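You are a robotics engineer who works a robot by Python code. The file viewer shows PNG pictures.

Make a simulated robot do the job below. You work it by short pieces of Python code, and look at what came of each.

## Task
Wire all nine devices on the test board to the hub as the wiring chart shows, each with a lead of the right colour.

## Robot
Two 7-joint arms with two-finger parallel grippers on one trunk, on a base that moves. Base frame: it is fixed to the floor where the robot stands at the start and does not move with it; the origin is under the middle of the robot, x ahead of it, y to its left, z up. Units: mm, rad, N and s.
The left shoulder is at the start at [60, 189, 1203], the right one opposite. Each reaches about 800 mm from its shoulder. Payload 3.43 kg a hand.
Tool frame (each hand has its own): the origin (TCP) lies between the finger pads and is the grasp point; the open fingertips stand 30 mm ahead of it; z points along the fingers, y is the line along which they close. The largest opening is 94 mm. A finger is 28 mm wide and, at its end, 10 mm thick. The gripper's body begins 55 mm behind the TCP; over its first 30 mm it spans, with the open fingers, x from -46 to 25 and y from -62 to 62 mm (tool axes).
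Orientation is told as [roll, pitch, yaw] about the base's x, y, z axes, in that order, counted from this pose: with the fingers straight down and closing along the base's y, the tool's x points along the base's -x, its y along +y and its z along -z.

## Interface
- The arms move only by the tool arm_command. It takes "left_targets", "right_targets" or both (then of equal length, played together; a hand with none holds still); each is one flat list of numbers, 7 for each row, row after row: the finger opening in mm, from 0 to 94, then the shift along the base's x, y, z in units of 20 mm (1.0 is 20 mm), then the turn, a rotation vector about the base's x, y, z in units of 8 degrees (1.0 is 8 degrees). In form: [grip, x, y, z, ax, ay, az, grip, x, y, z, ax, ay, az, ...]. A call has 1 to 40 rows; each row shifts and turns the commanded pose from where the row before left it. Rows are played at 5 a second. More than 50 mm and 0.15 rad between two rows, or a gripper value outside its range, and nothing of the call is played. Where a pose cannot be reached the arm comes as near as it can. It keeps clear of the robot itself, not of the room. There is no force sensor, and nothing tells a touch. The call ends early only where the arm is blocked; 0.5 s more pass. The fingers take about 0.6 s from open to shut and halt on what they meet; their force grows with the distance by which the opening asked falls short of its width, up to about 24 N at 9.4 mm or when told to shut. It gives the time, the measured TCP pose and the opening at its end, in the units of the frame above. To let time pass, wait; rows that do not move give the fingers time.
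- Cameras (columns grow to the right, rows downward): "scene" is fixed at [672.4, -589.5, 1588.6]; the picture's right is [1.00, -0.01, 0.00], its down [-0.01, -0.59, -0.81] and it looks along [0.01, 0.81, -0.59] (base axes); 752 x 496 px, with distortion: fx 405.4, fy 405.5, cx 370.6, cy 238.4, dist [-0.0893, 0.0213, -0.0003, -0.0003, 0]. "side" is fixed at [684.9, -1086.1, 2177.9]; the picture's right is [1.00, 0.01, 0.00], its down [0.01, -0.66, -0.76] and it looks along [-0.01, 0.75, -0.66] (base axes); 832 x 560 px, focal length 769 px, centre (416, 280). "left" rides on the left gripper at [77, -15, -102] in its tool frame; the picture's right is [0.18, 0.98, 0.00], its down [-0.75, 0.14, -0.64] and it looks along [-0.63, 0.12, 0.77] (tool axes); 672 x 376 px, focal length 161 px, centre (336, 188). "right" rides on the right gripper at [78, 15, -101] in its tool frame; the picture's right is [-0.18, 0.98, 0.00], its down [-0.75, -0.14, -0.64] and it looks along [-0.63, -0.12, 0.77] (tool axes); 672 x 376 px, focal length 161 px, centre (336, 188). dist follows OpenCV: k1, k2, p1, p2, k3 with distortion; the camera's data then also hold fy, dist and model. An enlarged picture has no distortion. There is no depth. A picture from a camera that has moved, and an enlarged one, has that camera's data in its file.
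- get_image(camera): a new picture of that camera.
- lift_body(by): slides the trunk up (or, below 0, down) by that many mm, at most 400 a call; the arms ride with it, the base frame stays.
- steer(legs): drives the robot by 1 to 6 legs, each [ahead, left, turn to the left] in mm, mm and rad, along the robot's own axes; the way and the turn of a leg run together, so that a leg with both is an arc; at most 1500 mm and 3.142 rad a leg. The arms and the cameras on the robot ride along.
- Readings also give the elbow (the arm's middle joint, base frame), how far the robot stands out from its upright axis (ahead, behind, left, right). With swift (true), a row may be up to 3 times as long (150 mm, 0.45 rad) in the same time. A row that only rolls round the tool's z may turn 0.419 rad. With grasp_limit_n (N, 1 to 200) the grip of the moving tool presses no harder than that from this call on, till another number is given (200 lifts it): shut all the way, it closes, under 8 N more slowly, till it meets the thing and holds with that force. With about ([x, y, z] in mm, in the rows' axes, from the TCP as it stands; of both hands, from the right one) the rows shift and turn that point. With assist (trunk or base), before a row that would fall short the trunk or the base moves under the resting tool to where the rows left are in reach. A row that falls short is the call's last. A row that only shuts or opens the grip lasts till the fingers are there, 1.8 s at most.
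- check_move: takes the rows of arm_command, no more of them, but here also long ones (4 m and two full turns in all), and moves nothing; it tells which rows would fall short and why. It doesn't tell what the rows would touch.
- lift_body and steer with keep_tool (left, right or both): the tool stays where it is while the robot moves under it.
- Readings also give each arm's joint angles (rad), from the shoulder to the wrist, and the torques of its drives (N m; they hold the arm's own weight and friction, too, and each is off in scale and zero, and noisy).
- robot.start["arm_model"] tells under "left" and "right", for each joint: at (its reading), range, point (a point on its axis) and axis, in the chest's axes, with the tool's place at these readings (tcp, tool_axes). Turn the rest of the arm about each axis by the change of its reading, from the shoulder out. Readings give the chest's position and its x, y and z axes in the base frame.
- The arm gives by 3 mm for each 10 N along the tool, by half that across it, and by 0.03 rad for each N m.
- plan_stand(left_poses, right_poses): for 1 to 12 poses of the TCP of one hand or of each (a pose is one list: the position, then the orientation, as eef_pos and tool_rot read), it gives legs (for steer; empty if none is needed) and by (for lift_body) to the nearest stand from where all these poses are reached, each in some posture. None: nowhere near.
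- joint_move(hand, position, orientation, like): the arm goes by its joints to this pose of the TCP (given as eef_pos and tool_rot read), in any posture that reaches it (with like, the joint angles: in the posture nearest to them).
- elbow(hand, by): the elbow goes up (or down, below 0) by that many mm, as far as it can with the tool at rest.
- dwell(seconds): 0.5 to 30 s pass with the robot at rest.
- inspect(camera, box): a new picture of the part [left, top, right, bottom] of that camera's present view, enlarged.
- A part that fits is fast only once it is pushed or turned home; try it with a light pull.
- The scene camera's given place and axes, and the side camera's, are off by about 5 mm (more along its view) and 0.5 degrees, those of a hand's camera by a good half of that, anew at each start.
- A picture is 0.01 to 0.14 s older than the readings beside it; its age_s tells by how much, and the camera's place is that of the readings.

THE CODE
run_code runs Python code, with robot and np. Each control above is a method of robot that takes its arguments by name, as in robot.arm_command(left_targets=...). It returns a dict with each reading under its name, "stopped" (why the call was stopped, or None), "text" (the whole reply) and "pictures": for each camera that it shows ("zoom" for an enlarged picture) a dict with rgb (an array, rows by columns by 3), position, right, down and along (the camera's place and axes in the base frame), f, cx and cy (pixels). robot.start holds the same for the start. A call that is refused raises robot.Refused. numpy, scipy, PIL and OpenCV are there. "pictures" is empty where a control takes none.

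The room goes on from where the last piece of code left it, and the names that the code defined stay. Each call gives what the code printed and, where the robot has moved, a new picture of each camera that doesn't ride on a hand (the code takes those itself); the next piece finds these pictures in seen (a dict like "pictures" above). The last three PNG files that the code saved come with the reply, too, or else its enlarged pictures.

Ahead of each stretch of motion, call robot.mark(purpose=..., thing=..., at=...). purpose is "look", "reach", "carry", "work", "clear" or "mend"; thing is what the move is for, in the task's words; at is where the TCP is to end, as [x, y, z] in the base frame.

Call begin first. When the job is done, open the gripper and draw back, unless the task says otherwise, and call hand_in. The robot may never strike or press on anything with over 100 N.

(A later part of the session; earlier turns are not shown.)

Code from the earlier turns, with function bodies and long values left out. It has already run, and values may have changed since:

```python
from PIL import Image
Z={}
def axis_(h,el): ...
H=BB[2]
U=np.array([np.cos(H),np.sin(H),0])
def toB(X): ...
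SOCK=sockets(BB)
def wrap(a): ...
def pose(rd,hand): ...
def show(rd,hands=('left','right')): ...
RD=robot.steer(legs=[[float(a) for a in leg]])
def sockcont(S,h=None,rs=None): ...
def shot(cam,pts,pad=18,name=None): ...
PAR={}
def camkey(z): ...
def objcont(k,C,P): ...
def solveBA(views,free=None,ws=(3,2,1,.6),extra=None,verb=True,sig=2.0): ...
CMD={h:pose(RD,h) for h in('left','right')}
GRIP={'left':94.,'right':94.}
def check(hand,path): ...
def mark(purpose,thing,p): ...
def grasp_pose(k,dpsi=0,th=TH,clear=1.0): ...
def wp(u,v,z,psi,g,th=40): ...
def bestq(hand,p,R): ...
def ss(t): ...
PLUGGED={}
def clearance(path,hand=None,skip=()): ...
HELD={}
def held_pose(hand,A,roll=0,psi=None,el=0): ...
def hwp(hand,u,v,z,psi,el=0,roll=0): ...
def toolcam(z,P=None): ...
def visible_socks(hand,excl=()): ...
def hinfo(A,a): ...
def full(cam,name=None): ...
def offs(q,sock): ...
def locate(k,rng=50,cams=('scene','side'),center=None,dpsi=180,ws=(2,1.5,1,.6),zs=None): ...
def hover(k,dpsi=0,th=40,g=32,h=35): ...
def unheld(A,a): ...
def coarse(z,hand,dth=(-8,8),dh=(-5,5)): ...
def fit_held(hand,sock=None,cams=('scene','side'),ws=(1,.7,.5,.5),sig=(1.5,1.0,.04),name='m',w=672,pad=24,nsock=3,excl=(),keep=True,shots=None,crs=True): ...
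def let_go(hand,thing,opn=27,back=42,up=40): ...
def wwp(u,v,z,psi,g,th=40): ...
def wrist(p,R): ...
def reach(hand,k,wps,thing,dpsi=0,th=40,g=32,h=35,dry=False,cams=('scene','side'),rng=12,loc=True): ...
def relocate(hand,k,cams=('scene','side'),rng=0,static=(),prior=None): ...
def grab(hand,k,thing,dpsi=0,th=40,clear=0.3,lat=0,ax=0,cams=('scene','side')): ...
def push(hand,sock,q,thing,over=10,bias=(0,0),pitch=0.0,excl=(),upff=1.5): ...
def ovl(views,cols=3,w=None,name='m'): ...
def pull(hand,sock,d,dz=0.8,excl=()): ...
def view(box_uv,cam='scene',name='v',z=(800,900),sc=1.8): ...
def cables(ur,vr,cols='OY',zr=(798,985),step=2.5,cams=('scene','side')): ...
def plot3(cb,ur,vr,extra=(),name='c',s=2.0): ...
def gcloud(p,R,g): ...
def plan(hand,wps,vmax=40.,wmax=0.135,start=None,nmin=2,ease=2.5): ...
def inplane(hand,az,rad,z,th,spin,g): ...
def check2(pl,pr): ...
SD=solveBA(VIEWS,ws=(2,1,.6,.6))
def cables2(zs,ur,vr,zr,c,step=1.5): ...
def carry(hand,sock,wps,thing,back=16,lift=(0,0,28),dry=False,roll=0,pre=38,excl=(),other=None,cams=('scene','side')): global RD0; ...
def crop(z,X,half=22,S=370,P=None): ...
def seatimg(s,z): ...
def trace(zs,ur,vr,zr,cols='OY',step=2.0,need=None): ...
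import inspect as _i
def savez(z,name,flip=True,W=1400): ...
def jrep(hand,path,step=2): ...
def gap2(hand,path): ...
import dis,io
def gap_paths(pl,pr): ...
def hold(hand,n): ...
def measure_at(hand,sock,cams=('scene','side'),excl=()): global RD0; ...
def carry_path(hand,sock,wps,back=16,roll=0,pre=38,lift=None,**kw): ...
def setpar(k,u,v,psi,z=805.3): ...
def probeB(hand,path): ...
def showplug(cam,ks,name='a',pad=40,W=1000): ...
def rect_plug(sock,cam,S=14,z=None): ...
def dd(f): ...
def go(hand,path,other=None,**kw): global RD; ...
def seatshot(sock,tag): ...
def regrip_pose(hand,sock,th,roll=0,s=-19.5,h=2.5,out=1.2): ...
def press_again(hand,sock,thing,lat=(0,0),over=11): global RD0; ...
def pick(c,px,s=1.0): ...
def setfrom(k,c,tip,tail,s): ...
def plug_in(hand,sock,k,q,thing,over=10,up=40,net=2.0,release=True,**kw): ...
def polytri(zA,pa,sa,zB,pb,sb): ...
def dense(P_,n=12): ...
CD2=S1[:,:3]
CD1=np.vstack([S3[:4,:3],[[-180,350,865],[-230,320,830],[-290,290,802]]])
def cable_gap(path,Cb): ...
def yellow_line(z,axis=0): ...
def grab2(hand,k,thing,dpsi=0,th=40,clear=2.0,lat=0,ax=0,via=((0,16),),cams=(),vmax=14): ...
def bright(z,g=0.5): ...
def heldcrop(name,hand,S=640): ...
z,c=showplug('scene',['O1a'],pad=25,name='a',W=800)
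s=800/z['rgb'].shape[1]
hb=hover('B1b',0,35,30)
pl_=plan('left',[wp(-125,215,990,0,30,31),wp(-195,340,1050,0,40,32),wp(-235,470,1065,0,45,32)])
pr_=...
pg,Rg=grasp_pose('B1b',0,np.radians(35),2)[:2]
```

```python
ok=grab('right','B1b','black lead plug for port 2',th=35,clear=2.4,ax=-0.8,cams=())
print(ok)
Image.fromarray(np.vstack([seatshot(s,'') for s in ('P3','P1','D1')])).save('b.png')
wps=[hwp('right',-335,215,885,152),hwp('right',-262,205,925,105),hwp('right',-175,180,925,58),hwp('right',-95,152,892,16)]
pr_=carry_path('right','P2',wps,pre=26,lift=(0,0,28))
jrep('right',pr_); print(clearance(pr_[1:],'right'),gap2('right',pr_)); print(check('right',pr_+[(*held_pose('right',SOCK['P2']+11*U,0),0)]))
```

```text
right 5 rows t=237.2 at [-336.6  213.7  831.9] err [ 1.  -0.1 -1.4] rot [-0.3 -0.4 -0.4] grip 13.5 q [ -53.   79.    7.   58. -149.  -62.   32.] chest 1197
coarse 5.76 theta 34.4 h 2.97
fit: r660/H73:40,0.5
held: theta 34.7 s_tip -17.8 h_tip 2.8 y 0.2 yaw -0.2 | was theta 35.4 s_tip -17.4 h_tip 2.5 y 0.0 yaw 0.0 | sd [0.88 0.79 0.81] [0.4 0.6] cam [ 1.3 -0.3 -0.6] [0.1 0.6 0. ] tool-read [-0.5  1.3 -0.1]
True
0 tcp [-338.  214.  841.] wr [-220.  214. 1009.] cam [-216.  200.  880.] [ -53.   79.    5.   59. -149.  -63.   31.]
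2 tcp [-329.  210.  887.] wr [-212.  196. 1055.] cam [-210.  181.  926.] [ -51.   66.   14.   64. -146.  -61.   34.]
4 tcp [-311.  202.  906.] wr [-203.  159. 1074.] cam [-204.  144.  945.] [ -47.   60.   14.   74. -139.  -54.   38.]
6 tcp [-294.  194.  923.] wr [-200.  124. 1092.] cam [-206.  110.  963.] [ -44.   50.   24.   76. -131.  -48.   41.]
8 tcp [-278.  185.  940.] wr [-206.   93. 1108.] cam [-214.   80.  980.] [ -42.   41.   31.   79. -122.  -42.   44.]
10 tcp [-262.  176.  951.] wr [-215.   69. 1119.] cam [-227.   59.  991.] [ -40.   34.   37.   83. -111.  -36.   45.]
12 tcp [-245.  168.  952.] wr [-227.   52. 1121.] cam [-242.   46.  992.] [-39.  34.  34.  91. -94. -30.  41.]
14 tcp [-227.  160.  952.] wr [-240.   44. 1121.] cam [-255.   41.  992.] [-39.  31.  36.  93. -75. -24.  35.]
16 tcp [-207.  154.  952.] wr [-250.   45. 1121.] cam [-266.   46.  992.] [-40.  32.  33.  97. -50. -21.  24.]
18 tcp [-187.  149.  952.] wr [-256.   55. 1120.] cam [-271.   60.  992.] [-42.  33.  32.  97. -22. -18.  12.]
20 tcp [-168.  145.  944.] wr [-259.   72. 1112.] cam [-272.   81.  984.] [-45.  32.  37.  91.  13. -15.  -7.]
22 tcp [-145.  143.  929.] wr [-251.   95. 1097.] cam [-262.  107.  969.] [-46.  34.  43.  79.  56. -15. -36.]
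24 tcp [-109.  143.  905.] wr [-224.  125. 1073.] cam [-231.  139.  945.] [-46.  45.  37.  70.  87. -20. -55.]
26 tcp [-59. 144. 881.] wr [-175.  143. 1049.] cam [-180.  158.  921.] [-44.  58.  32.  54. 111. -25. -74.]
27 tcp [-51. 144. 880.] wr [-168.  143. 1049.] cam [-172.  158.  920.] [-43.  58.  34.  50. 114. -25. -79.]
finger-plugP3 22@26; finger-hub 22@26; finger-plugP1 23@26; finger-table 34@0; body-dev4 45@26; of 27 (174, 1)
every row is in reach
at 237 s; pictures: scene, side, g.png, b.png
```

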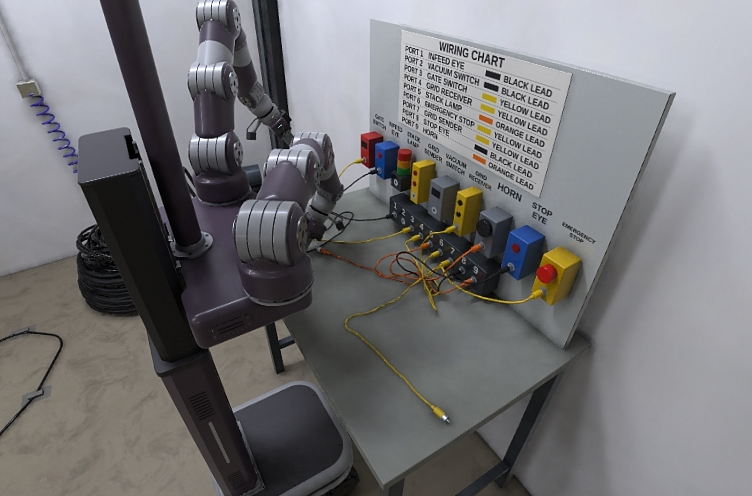

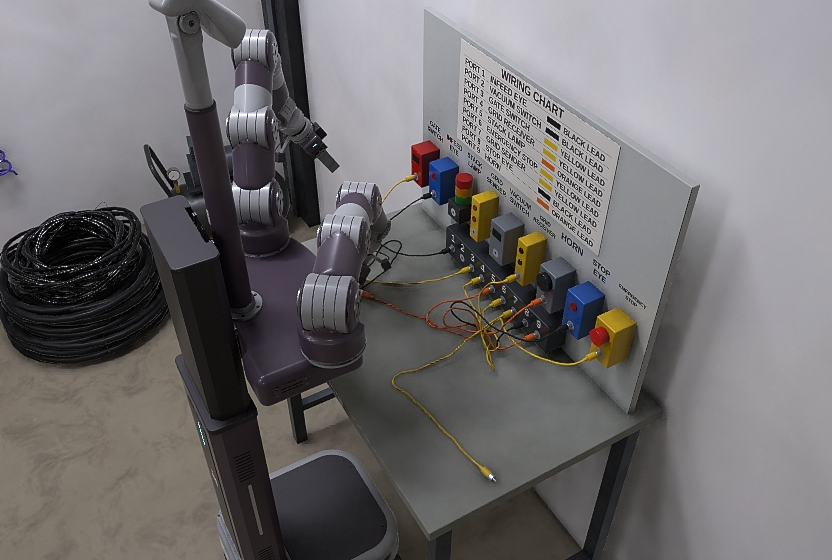

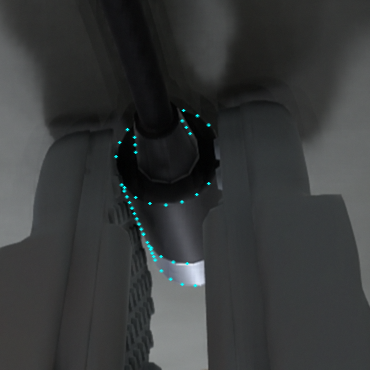

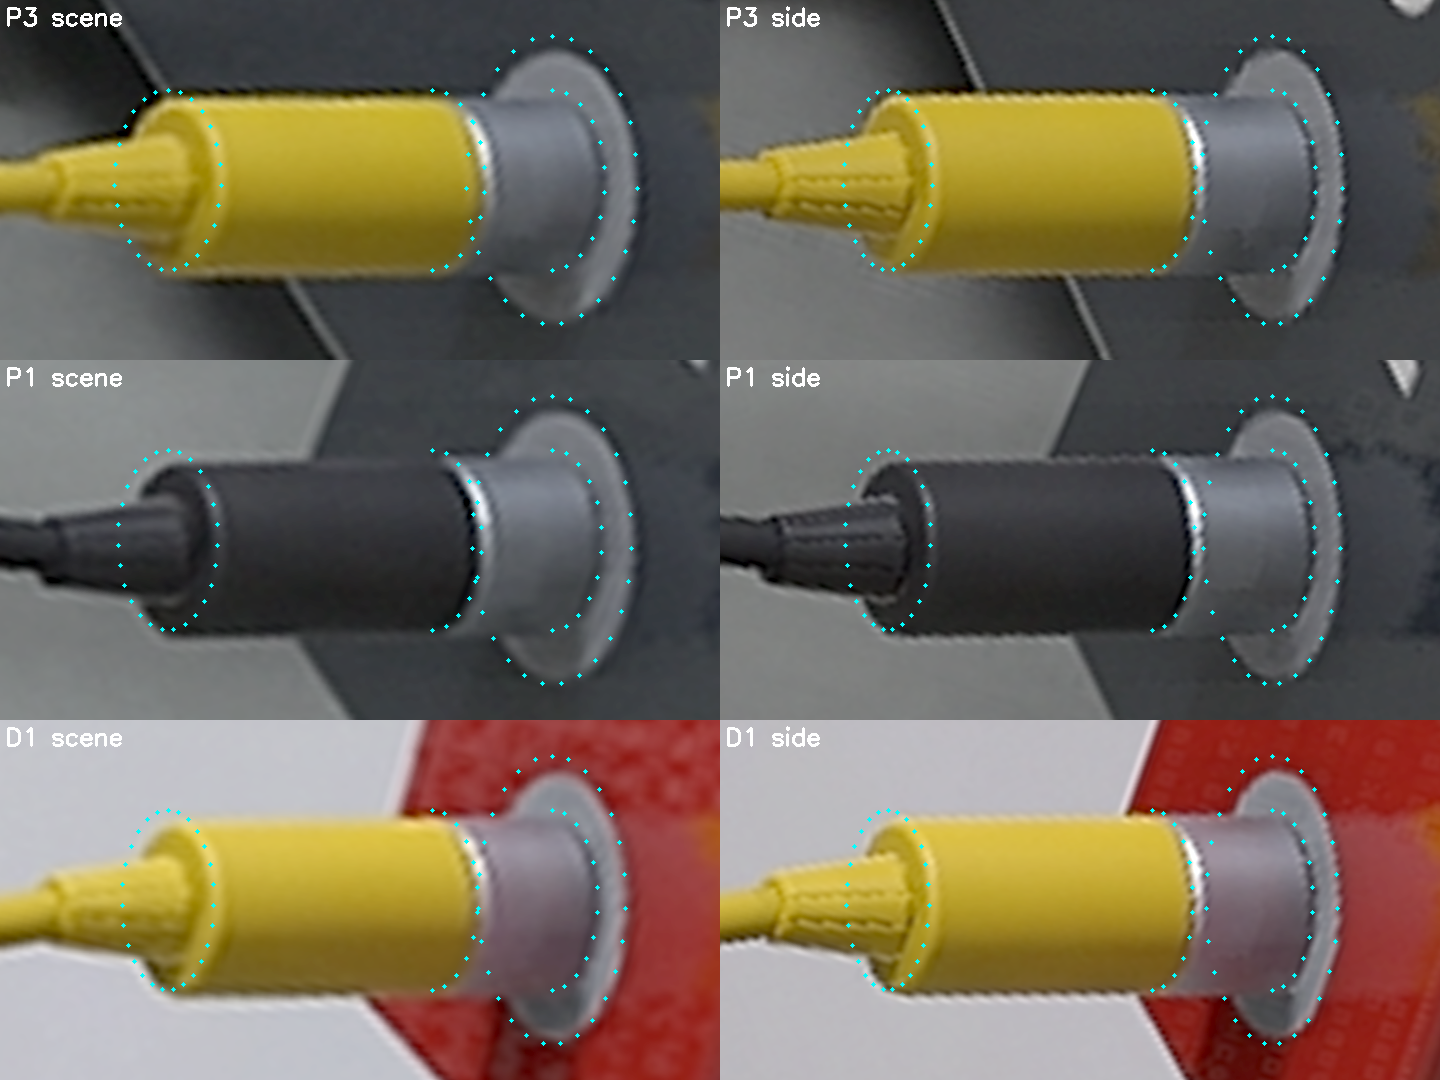

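```python
mark('carry','black lead plug into hub port 2',held_pose('right',SOCK['P2'],0)[0])
go('right',pr_)
q=measure_at('right','P2'); full('right','a'); Image.fromarray(seatshot('P2','')).save('b.png')
```

```text
right 28 rows t=243.3 at [-50.4 145.2 881.9] err [0.5 1.6 1.5] rot [-0.4 -0.1 -0. ] grip 13.6 q [-43.  69.   6.  72. 103. -24. -67.] chest 1199
coarse 5.48 theta 34.7 h 3.08
fit: r667/H74:42,0.8 s668/H74:13,0.7 d669/H74:12,0.4
held: theta 34.6 s_tip -17.9 h_tip 2.9 y 0.5 yaw 0.1 | was theta 34.7 s_tip -17.8 h_tip 2.8 y 0.2 yaw -0.2 | sd [0.39 0.64 0.58] [0.4 0.6] cam [ 0.   0.6 -0.1] [-0.3  0.   0. ] tool-read [ 0.1  0.4 -0.1]
collar from P2: u -15.3 v 2.17 z 1.36; yaw 0.3 pitch 0.1
track [0.6 2.  1.4]
at 243 s; pictures: scene, side, m.png, a.png, b.png
```

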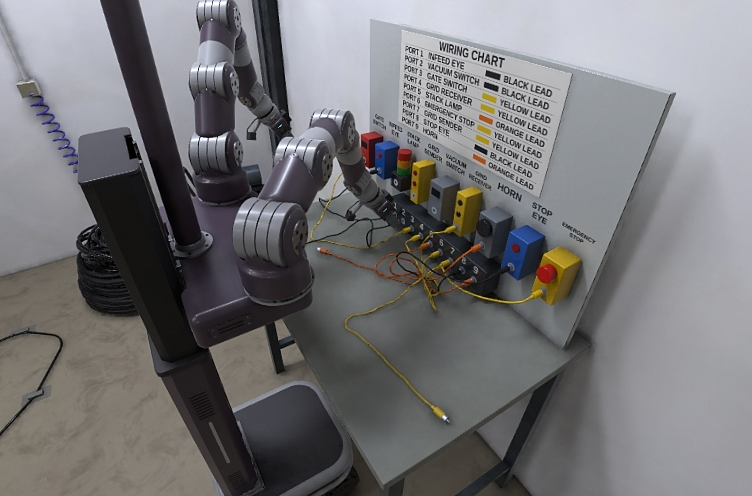

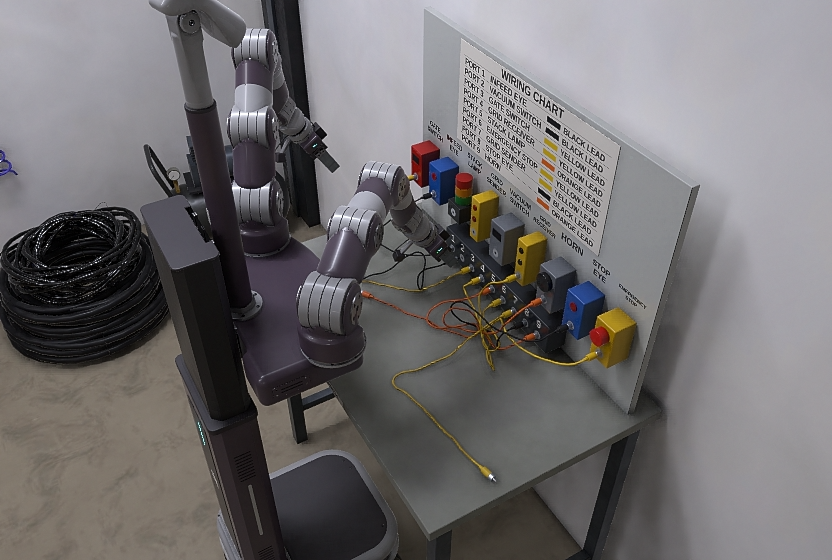

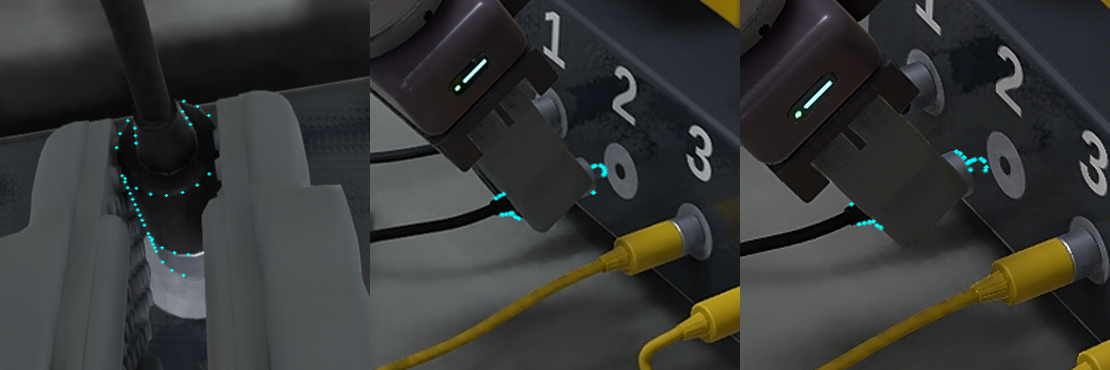

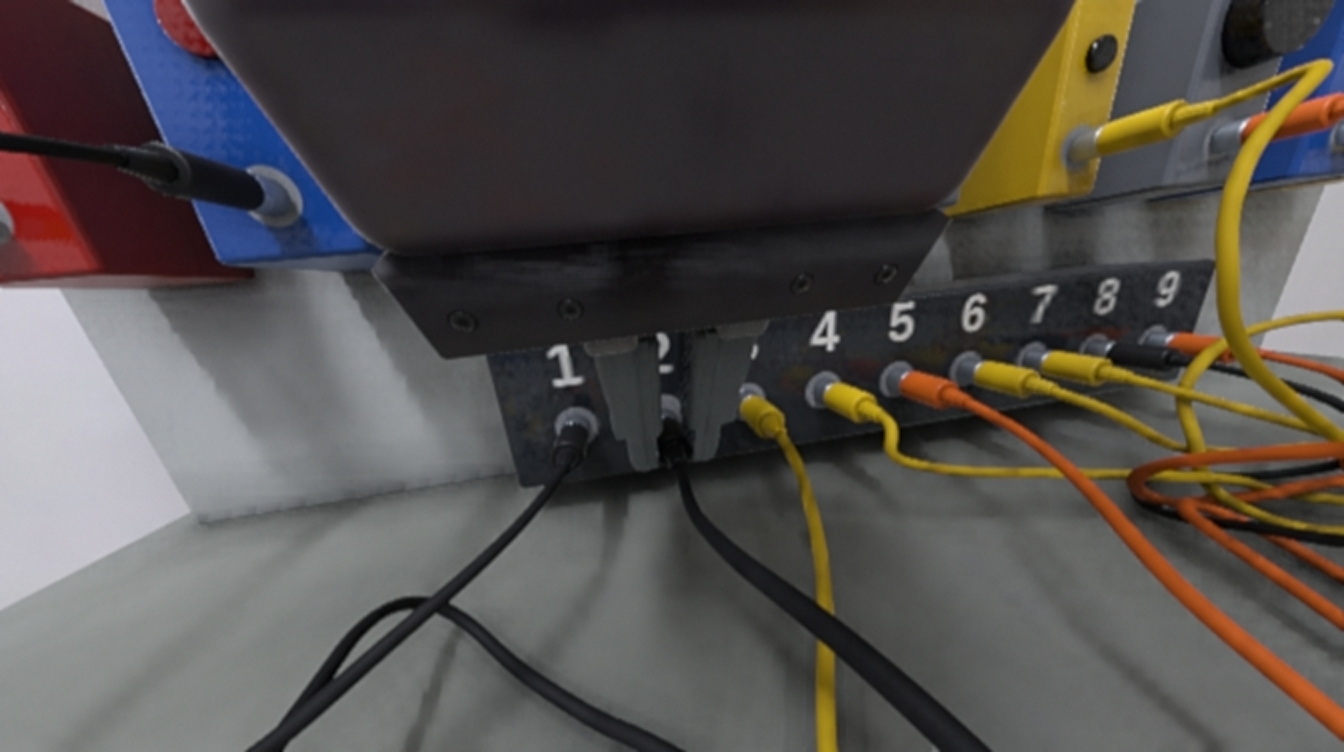

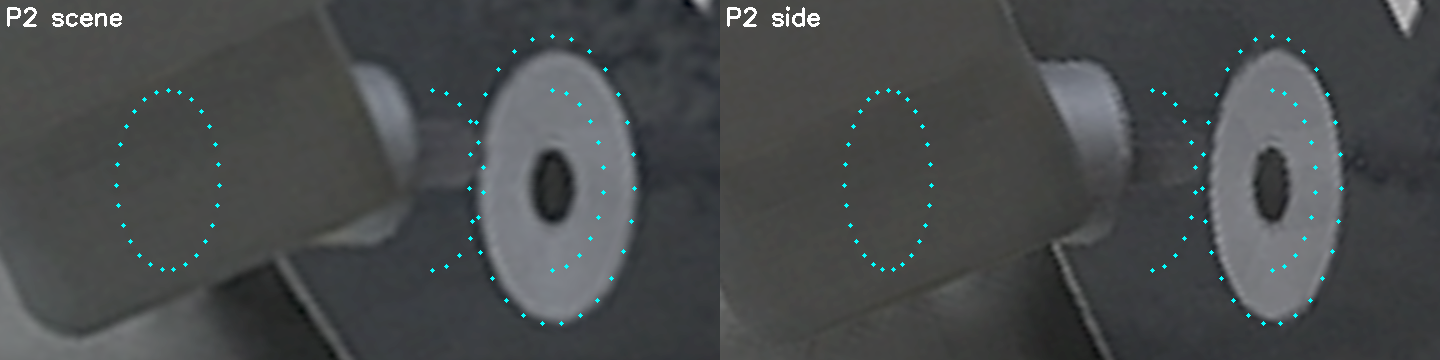

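```python
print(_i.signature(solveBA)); dd(visible_socks); dd(objcont)
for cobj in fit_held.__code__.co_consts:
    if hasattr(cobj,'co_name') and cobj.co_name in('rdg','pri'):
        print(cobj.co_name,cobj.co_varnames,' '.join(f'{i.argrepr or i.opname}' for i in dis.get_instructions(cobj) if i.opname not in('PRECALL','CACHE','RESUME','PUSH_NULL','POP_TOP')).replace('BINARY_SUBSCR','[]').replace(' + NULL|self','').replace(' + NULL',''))
```

```text
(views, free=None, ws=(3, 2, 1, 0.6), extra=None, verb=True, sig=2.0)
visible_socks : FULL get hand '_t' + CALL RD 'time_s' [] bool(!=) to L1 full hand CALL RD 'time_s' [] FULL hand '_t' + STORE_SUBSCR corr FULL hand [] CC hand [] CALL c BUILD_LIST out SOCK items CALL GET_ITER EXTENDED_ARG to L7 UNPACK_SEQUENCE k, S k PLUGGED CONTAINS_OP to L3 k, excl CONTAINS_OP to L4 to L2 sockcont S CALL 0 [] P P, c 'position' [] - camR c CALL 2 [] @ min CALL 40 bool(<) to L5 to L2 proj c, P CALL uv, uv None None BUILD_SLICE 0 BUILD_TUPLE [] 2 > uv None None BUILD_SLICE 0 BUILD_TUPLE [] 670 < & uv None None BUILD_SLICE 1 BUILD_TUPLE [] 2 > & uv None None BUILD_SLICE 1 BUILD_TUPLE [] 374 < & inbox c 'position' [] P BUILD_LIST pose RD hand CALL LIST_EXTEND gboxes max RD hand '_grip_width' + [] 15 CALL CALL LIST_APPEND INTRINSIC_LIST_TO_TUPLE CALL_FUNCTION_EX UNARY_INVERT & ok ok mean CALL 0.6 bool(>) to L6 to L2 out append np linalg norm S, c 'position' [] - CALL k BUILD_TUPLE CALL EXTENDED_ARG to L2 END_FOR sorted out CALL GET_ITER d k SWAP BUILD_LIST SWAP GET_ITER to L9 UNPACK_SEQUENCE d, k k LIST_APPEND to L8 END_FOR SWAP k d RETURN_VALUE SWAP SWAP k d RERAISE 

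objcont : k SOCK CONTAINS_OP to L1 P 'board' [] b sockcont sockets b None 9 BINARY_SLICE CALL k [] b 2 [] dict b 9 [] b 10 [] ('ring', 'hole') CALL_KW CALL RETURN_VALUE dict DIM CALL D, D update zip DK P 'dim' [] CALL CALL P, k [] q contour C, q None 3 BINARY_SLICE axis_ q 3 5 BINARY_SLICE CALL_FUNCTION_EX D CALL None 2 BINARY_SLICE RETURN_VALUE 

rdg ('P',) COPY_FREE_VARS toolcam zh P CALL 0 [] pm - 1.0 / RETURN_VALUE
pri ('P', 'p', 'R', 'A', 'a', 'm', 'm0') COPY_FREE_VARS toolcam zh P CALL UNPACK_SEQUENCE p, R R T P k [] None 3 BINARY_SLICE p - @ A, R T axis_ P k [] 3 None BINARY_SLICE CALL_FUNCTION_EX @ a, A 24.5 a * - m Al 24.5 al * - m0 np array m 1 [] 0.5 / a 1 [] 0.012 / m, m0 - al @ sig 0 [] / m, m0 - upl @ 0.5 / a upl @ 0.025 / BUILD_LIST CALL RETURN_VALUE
at 243 s; pictures: none, as the robot has not moved
```

```python
def refine(hand,sock,rings,own=True,name='m'):
    k=HELD[hand+'_k']; vs=list(HELD[hand+'_vs']); sv=list(HELD[hand+'_sv']); zh=Z[vs[0][0]]; ck=camkey(zh)
    Al,al=HELD[hand]; upl=np.cross(al,[0,1,0]); pm=pose(zh['rd'],hand)[0]
    for s in rings:
        PAR['N_'+s]=np.array([*SOCK[s],H,0.])
        z=shot(hand,sockcont(SOCK[s])[0]); z['occ']=['N_'+s,k]; sv.append((z['name'],s))
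    if own and (zh['name'],sock) not in sv: sv.append((zh['name'],sock))
    def rdg(P): return (toolcam(zh,P)[0]-pm)/1.2
    def pri(P):
        p,R=toolcam(zh,P); A=R.T@(P[k][:3]-p); a=R.T@axis_(*P[k][3:]); m=A-24.5*a; m0=Al-24.5*al
        return np.array([m[1]/0.5,a[1]/0.012,(m-m0)@al/0.7,(m-m0)@upl/0.5,a@upl/0.025])
    solveBA(vs+sv,free=[k,ck],ws=(1.5,1,0.7,0.5,0.5),extra=[(pri,[k,ck]),(rdg,[ck])],verb=2)
    p,R=toolcam(zh); q=PAR[k]; HELD[hand]=(R.T@(q[:3]-p),R.T@axis_(*q[3:])); HELD[hand+'_tool']=(p,R)
    print(hinfo(*HELD[hand]),'sd',SD[k][:3].round(2),'collar from %s: u %.1f v %.2f z %.2f; yaw %.1f pitch %.1f'%(sock,*offs(q,sock),np.degrees(wrap(q[3]-H)),np.degrees(q[4])))
    if name: ovl(vs+sv,name=name)
    return q
q=refine('right','P2',['P1','P4','P5'])
```

```text
fit: r667/H74:42,0.8 s668/H74:11,0.6 d669/H74:12,0.3 r672/P1:29,0.2 r673/P4:30,0.3 r674/P5:30,0.2 r667/P2:5,0.2
Traceback (most recent call last):
  File "code170", line 17, in <module>
    q=refine('right','P2',['P1','P4','P5'])
  File "code170", line 14, in refine
    print(hinfo(*HELD[hand]),'sd',SD[k][:3].round(2),'collar from %s: u %.1f v %.2f z %.2f; yaw %.1f pitch %.1f'%(sock,*offs(q,sock),np.degrees(wrap(q[3]-H)),np.degrees(q[4])))
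                                  ~~^^^
KeyError: 'H74'
at 243 s; pictures: 1014_zoom.png, 1015_zoom.png, 1016_zoom.png
```

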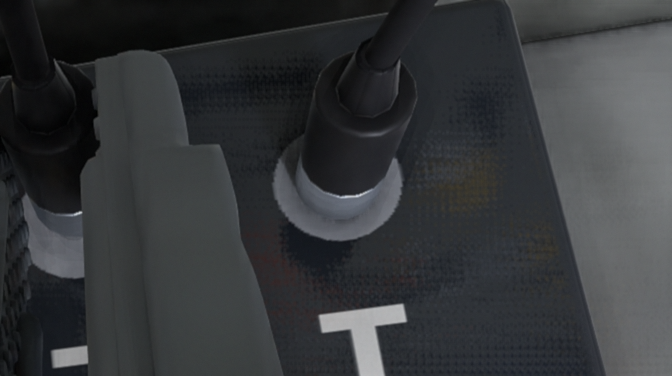

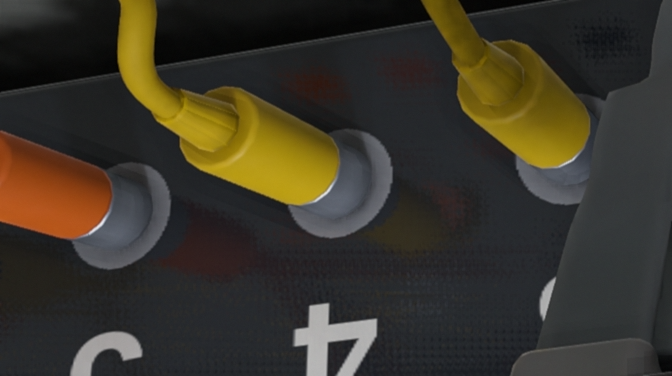

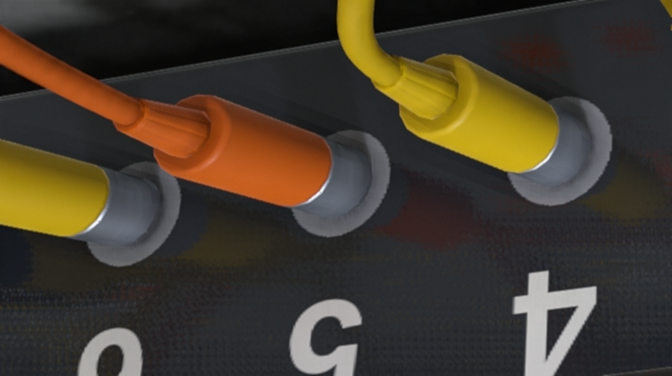

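```python
def refine(hand,sock,rings,own=True,name='m'):
    k=HELD[hand+'_k']; vs=list(HELD[hand+'_vs']); sv=list(HELD[hand+'_sv']); zh=Z[vs[0][0]]; ck=camkey(zh)
    Al,al=HELD[hand]; upl=np.cross(al,[0,1,0]); pm=pose(zh['rd'],hand)[0]
    for s in rings:
        PAR['N_'+s]=np.array([*SOCK[s],H,0.])
        z=shot(hand,sockcont(SOCK[s])[0]); z['occ']=['N_'+s,k]; sv.append((z['name'],s))
    if own and (zh['name'],sock) not in sv: sv.append((zh['name'],sock))
    def rdg(P): return (toolcam(zh,P)[0]-pm)/1.2
    def pri(P):
        p,R=toolcam(zh,P); A=R.T@(P[k][:3]-p); a=R.T@axis_(*P[k][3:]); m=A-24.5*a; m0=Al-24.5*al
        return np.array([m[1]/0.5,a[1]/0.012,(m-m0)@al/0.7,(m-m0)@upl/0.5,a@upl/0.025])
    sd=solveBA(vs+sv,free=[k,ck],ws=(1.5,1,0.7,0.5,0.5),extra=[(pri,[k,ck]),(rdg,[ck])],verb=2)
    p,R=toolcam(zh); q=PAR[k]; HELD[hand]=(R.T@(q[:3]-p),R.T@axis_(*q[3:])); HELD[hand+'_tool']=(p,R)
    print(hinfo(*HELD[hand]),'sd',sd[k][:3].round(2),'collar from %s: u %.1f v %.2f z %.2f; yaw %.1f pitch %.1f'%(sock,*offs(q,sock),np.degrees(wrap(q[3]-H)),np.degrees(q[4])))
    if name: ovl(vs+sv,name=name)
    return q
q=refine('right','P2',['P1','P4','P5'])
```

```text
fit: r667/H74:42,0.8 s668/H74:12,0.5 d669/H74:12,0.4 r675/P1:29,0.2 r676/P4:30,0.3 r677/P5:30,0.2 r667/P2:5,0.2
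theta 34.6 s_tip -17.9 h_tip 2.9 y 0.5 yaw 0.1 sd [0.35 0.24 0.33] collar from P2: u -15.5 v 1.80 z 1.75; yaw 0.4 pitch 0.1
at 243 s; pictures: m.png
```

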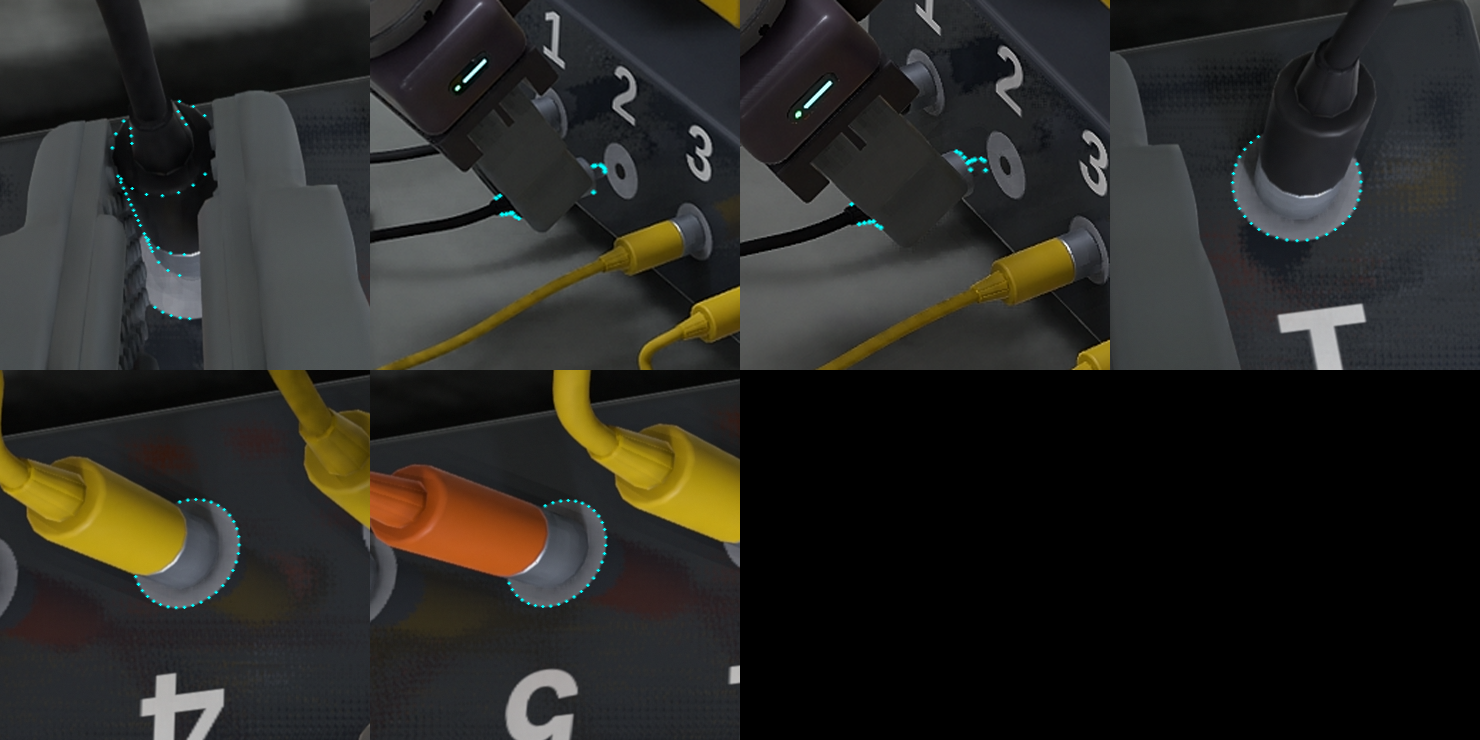

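```python
ok=plug_in('right','P2','B1b',q,'black lead plug',over=10,up=45)
print(ok)
seatshot('P2','')
```

```text
right 8 rows t=245.0 at [-33.3 143.2 880.9] err [-8.   1.2  1.3] rot [-0.8  0.8 -0. ] grip 13.5 q [-41.  74.   1.  69. 113. -23. -79.] chest 1197
force [17.2 -1.  -0.9]
coarse 5.37 theta 33.6 h 3.11
fit: r678/H75:40,0.6 s679/H75:10,0.4 d680/H75:11,0.5
held: theta 33.3 s_tip -18.1 h_tip 2.9 y 0.4 yaw 0.0 | was theta 34.6 s_tip -17.9 h_tip 2.9 y 0.5 yaw 0.1 | sd [0.49 0.69 0.62] [0.4 0.6] cam [-0.2  0.1  0.2] [ 0.  -0.1  0. ] tool-read [-0.8  0.4 -0.2]
collar from P2: u 0.5 v -0.07 z -0.23; yaw -0.0 pitch 0.1
right 3 rows t=245.9 at [-33.4 143.  880.7] err [3.8 0.9 1.9] rot [ 0.2 -0.2 -0.1] grip 13.5 q [-42.  72.   4.  70. 106. -23. -71.] chest 1197
pull force [-5.3  0.3 -0.2] hand moved [-0.2 -0.3 -0.2]
coarse 5.31 theta 33.3 h 3.16
fit: r681/H76:40,1.1
held: theta 33.4 s_tip -18.6 h_tip 3.1 y 0.4 yaw 0.1 | was theta 33.3 s_tip -18.1 h_tip 2.9 y 0.4 yaw 0.0 | sd [0.96 0.81 0.85] [0.4 0.7] cam [0.1 0.9 0.9] [-0.5  0.   0. ] tool-read [-1.1  0.1 -0.6]
collar from P2: u 1.4 v -0.55 z -0.05; yaw -0.2 pitch 1.6
right 4 rows t=247.3 at [-66.6 145.2 909.8] err [0.4 3.2 1.3] rot [0.2 0.3 0.1] grip 27.6 q [-44.  63.   8.  78. 102. -24. -63.] chest 1197
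True
at 247 s; pictures: scene, side, p.png
```

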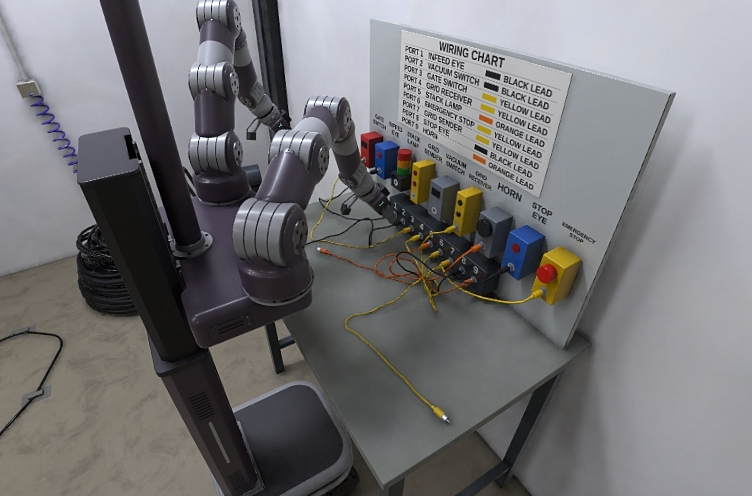

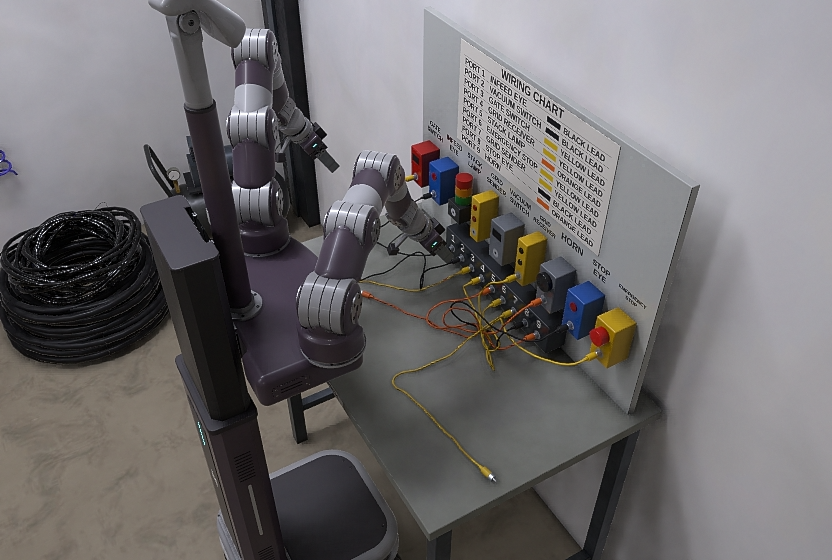

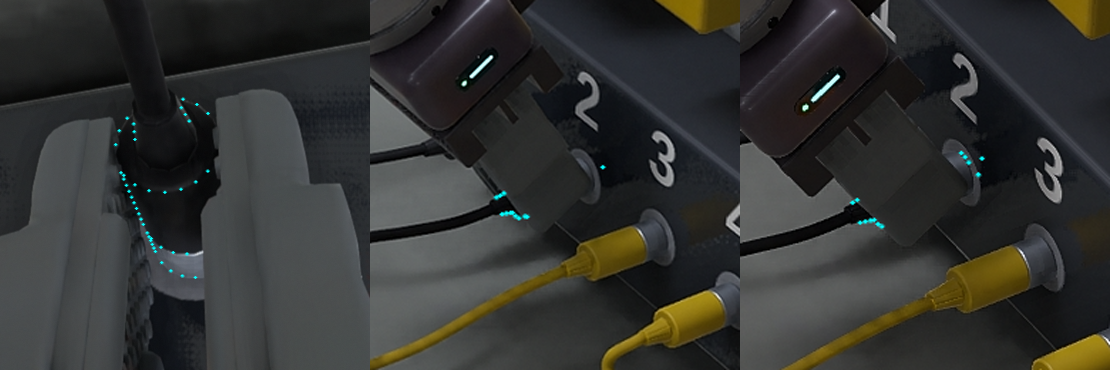

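```python
import inspect as _i
print(PLUGGED)
r=seatshot('P2','')
print(type(r))
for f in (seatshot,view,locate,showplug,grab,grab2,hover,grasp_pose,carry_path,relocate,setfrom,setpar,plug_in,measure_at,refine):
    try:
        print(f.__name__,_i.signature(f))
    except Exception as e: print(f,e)
```

```text
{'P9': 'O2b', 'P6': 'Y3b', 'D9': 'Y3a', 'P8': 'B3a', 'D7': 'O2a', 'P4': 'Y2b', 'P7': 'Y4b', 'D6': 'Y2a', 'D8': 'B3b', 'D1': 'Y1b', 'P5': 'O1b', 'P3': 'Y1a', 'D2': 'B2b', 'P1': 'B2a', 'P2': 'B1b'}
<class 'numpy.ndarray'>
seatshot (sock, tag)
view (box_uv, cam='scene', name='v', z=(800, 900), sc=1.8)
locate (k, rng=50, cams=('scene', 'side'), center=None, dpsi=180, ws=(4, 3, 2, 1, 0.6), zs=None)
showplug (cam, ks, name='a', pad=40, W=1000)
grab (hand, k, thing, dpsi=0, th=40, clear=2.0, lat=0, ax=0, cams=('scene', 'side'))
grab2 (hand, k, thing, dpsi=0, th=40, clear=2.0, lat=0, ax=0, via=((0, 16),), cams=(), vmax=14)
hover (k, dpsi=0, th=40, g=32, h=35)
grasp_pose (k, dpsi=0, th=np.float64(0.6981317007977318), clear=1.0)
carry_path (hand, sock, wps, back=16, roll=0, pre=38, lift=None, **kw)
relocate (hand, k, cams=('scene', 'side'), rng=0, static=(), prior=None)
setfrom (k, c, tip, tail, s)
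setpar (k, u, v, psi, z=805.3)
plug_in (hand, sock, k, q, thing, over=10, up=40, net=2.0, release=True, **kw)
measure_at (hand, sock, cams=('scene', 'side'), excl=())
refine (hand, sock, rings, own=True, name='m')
at 247 s; pictures: 1032_zoom.png, 1033_zoom.png
```

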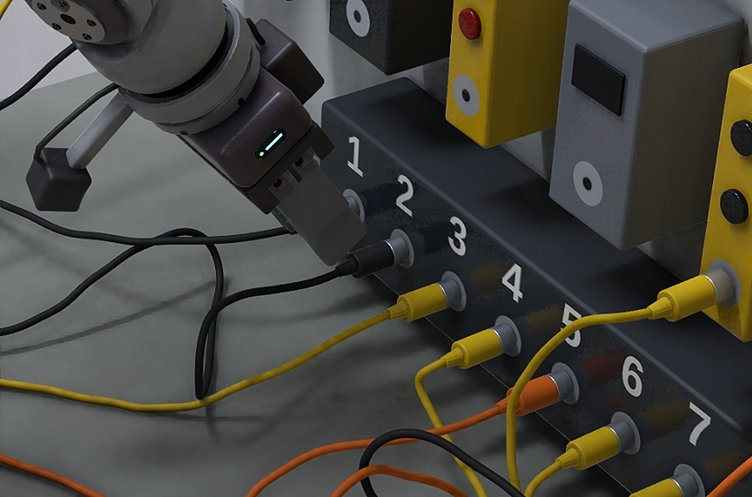

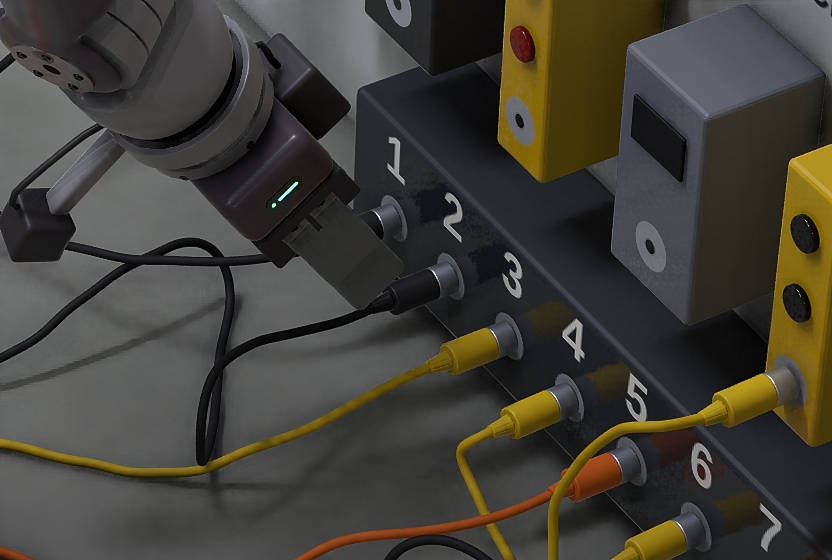

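```python
from PIL import Image
Image.fromarray(r).save('s.png')
view(((-480,30),(0,480)),'scene','v',sc=1.8)
view(((-480,30),(0,480)),'side','w',sc=1.8)
print(PAR.get('O1a'),PAR.get('B1a'),PAR.get('Y4a'))
```

```text
[511.124 425.883 805.3     2.654   0.   ] [361.736 419.012 805.3     3.51    0.   ] [ 831.181 -148.594  805.366   -0.734    0.003]
at 247 s; pictures: s.png, v.png, w.png
```

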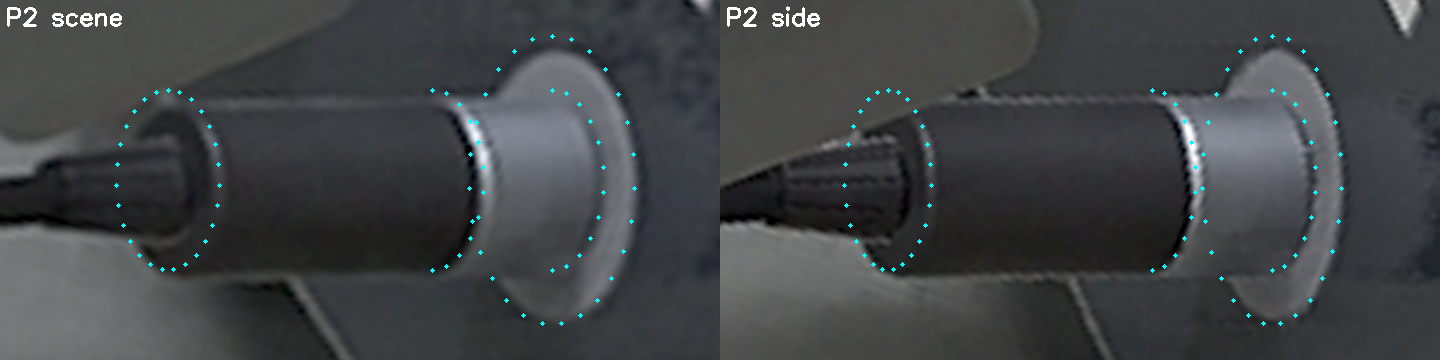

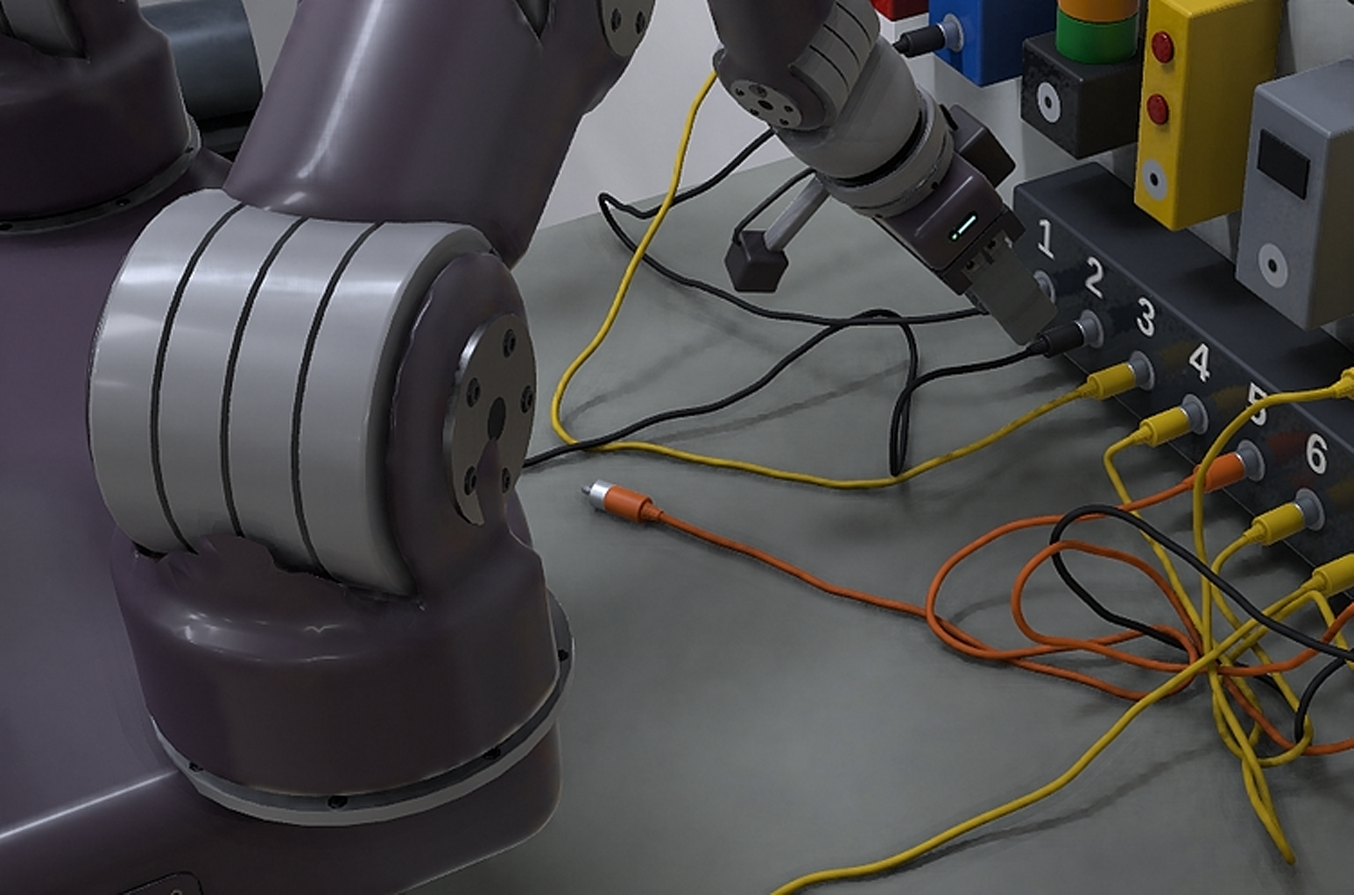

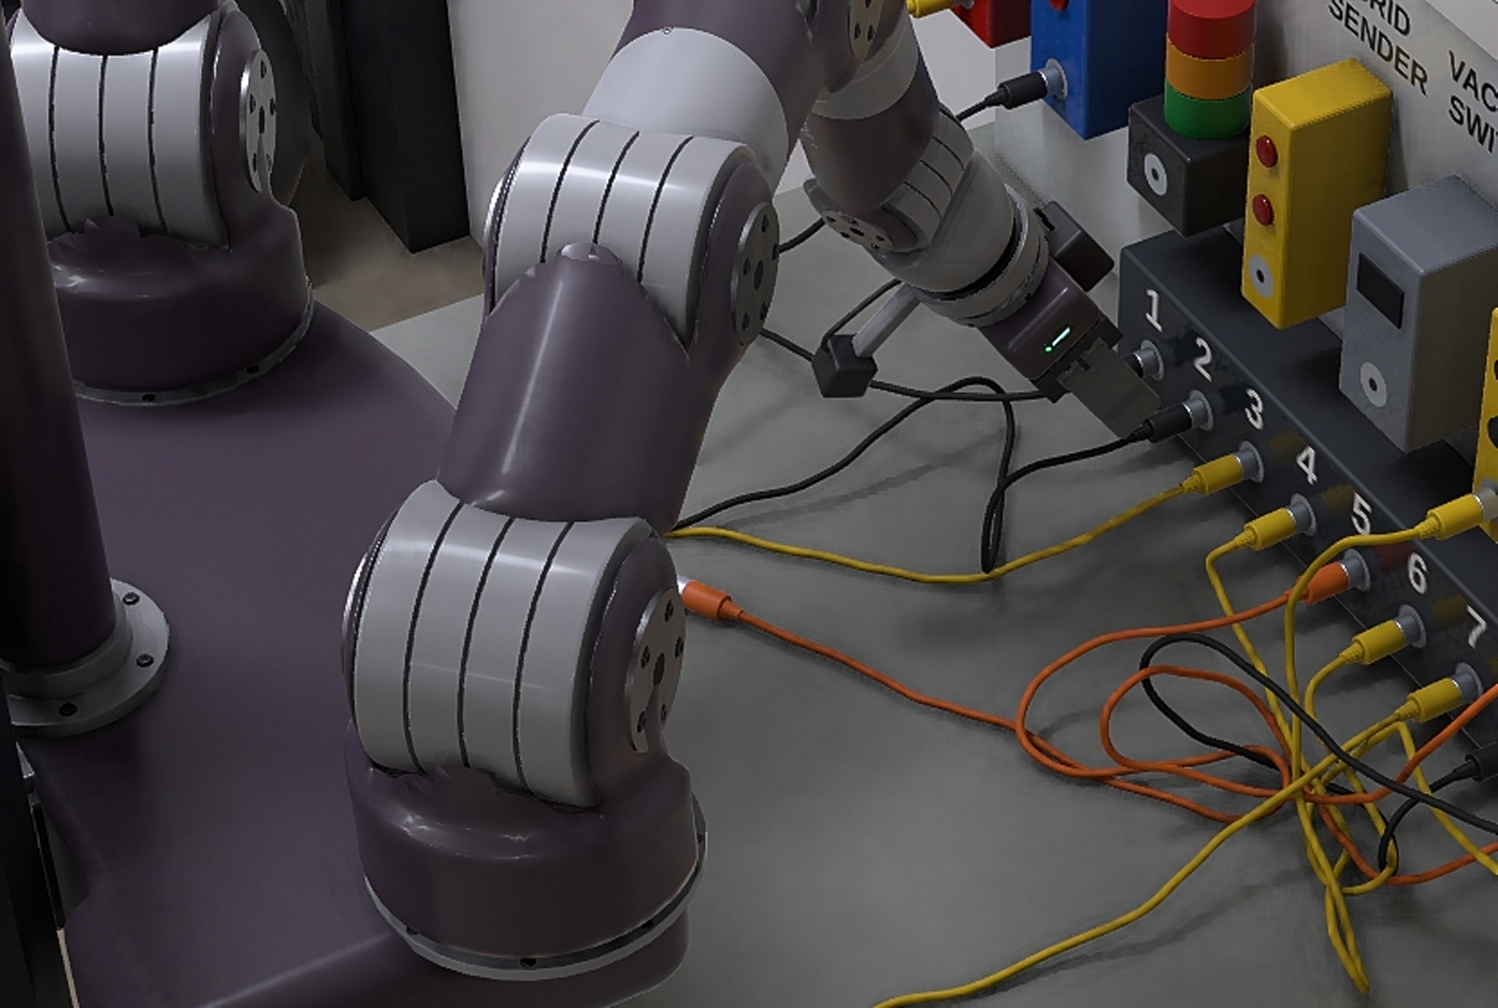

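```python
show(RD)
print(CMD['right'],GRIP)
try:
    res=locate('O1a',20,dpsi=20)
    print(res)
except Exception as e: print('err',e)
print(PAR['O1a'],toB(PAR['O1a'][:3]))
showplug('scene',['O1a'],name='a')
```

```text
t 247.3 stopped None base [352.9, 94.7, 0.542] chest z 1196.6
  left B [-235.   470.4 1065.9] rpy [ -0.1 -31.8  -0. ] grip 44.1 q [  57.   26.    1.  125. -108.  -28.   57.]
  right B [-66.6 145.2 909.8] rpy [  0.5 -34.4  -0.3] grip 27.6 q [-44.  63.   8.  78. 102. -24. -63.]
(array([726.008, 479.878, 908.484]), array([[-0.708, -0.511,  0.488],
       [-0.421,  0.86 ,  0.29 ],
       [-0.568,  0.   , -0.823]])) {'left': 45.0, 'right': 27.0}
fit: 
O1a score 15.5 [-279.4  207.   805.4] [120.1   0.3] moved 1.0
[('s688', 'O1a_589'), ('d689', 'O1a_589')]
[510.386 426.584 805.4     2.635   0.005] [-279.357  207.027  805.4  ]
at 247 s; pictures: a.png
```

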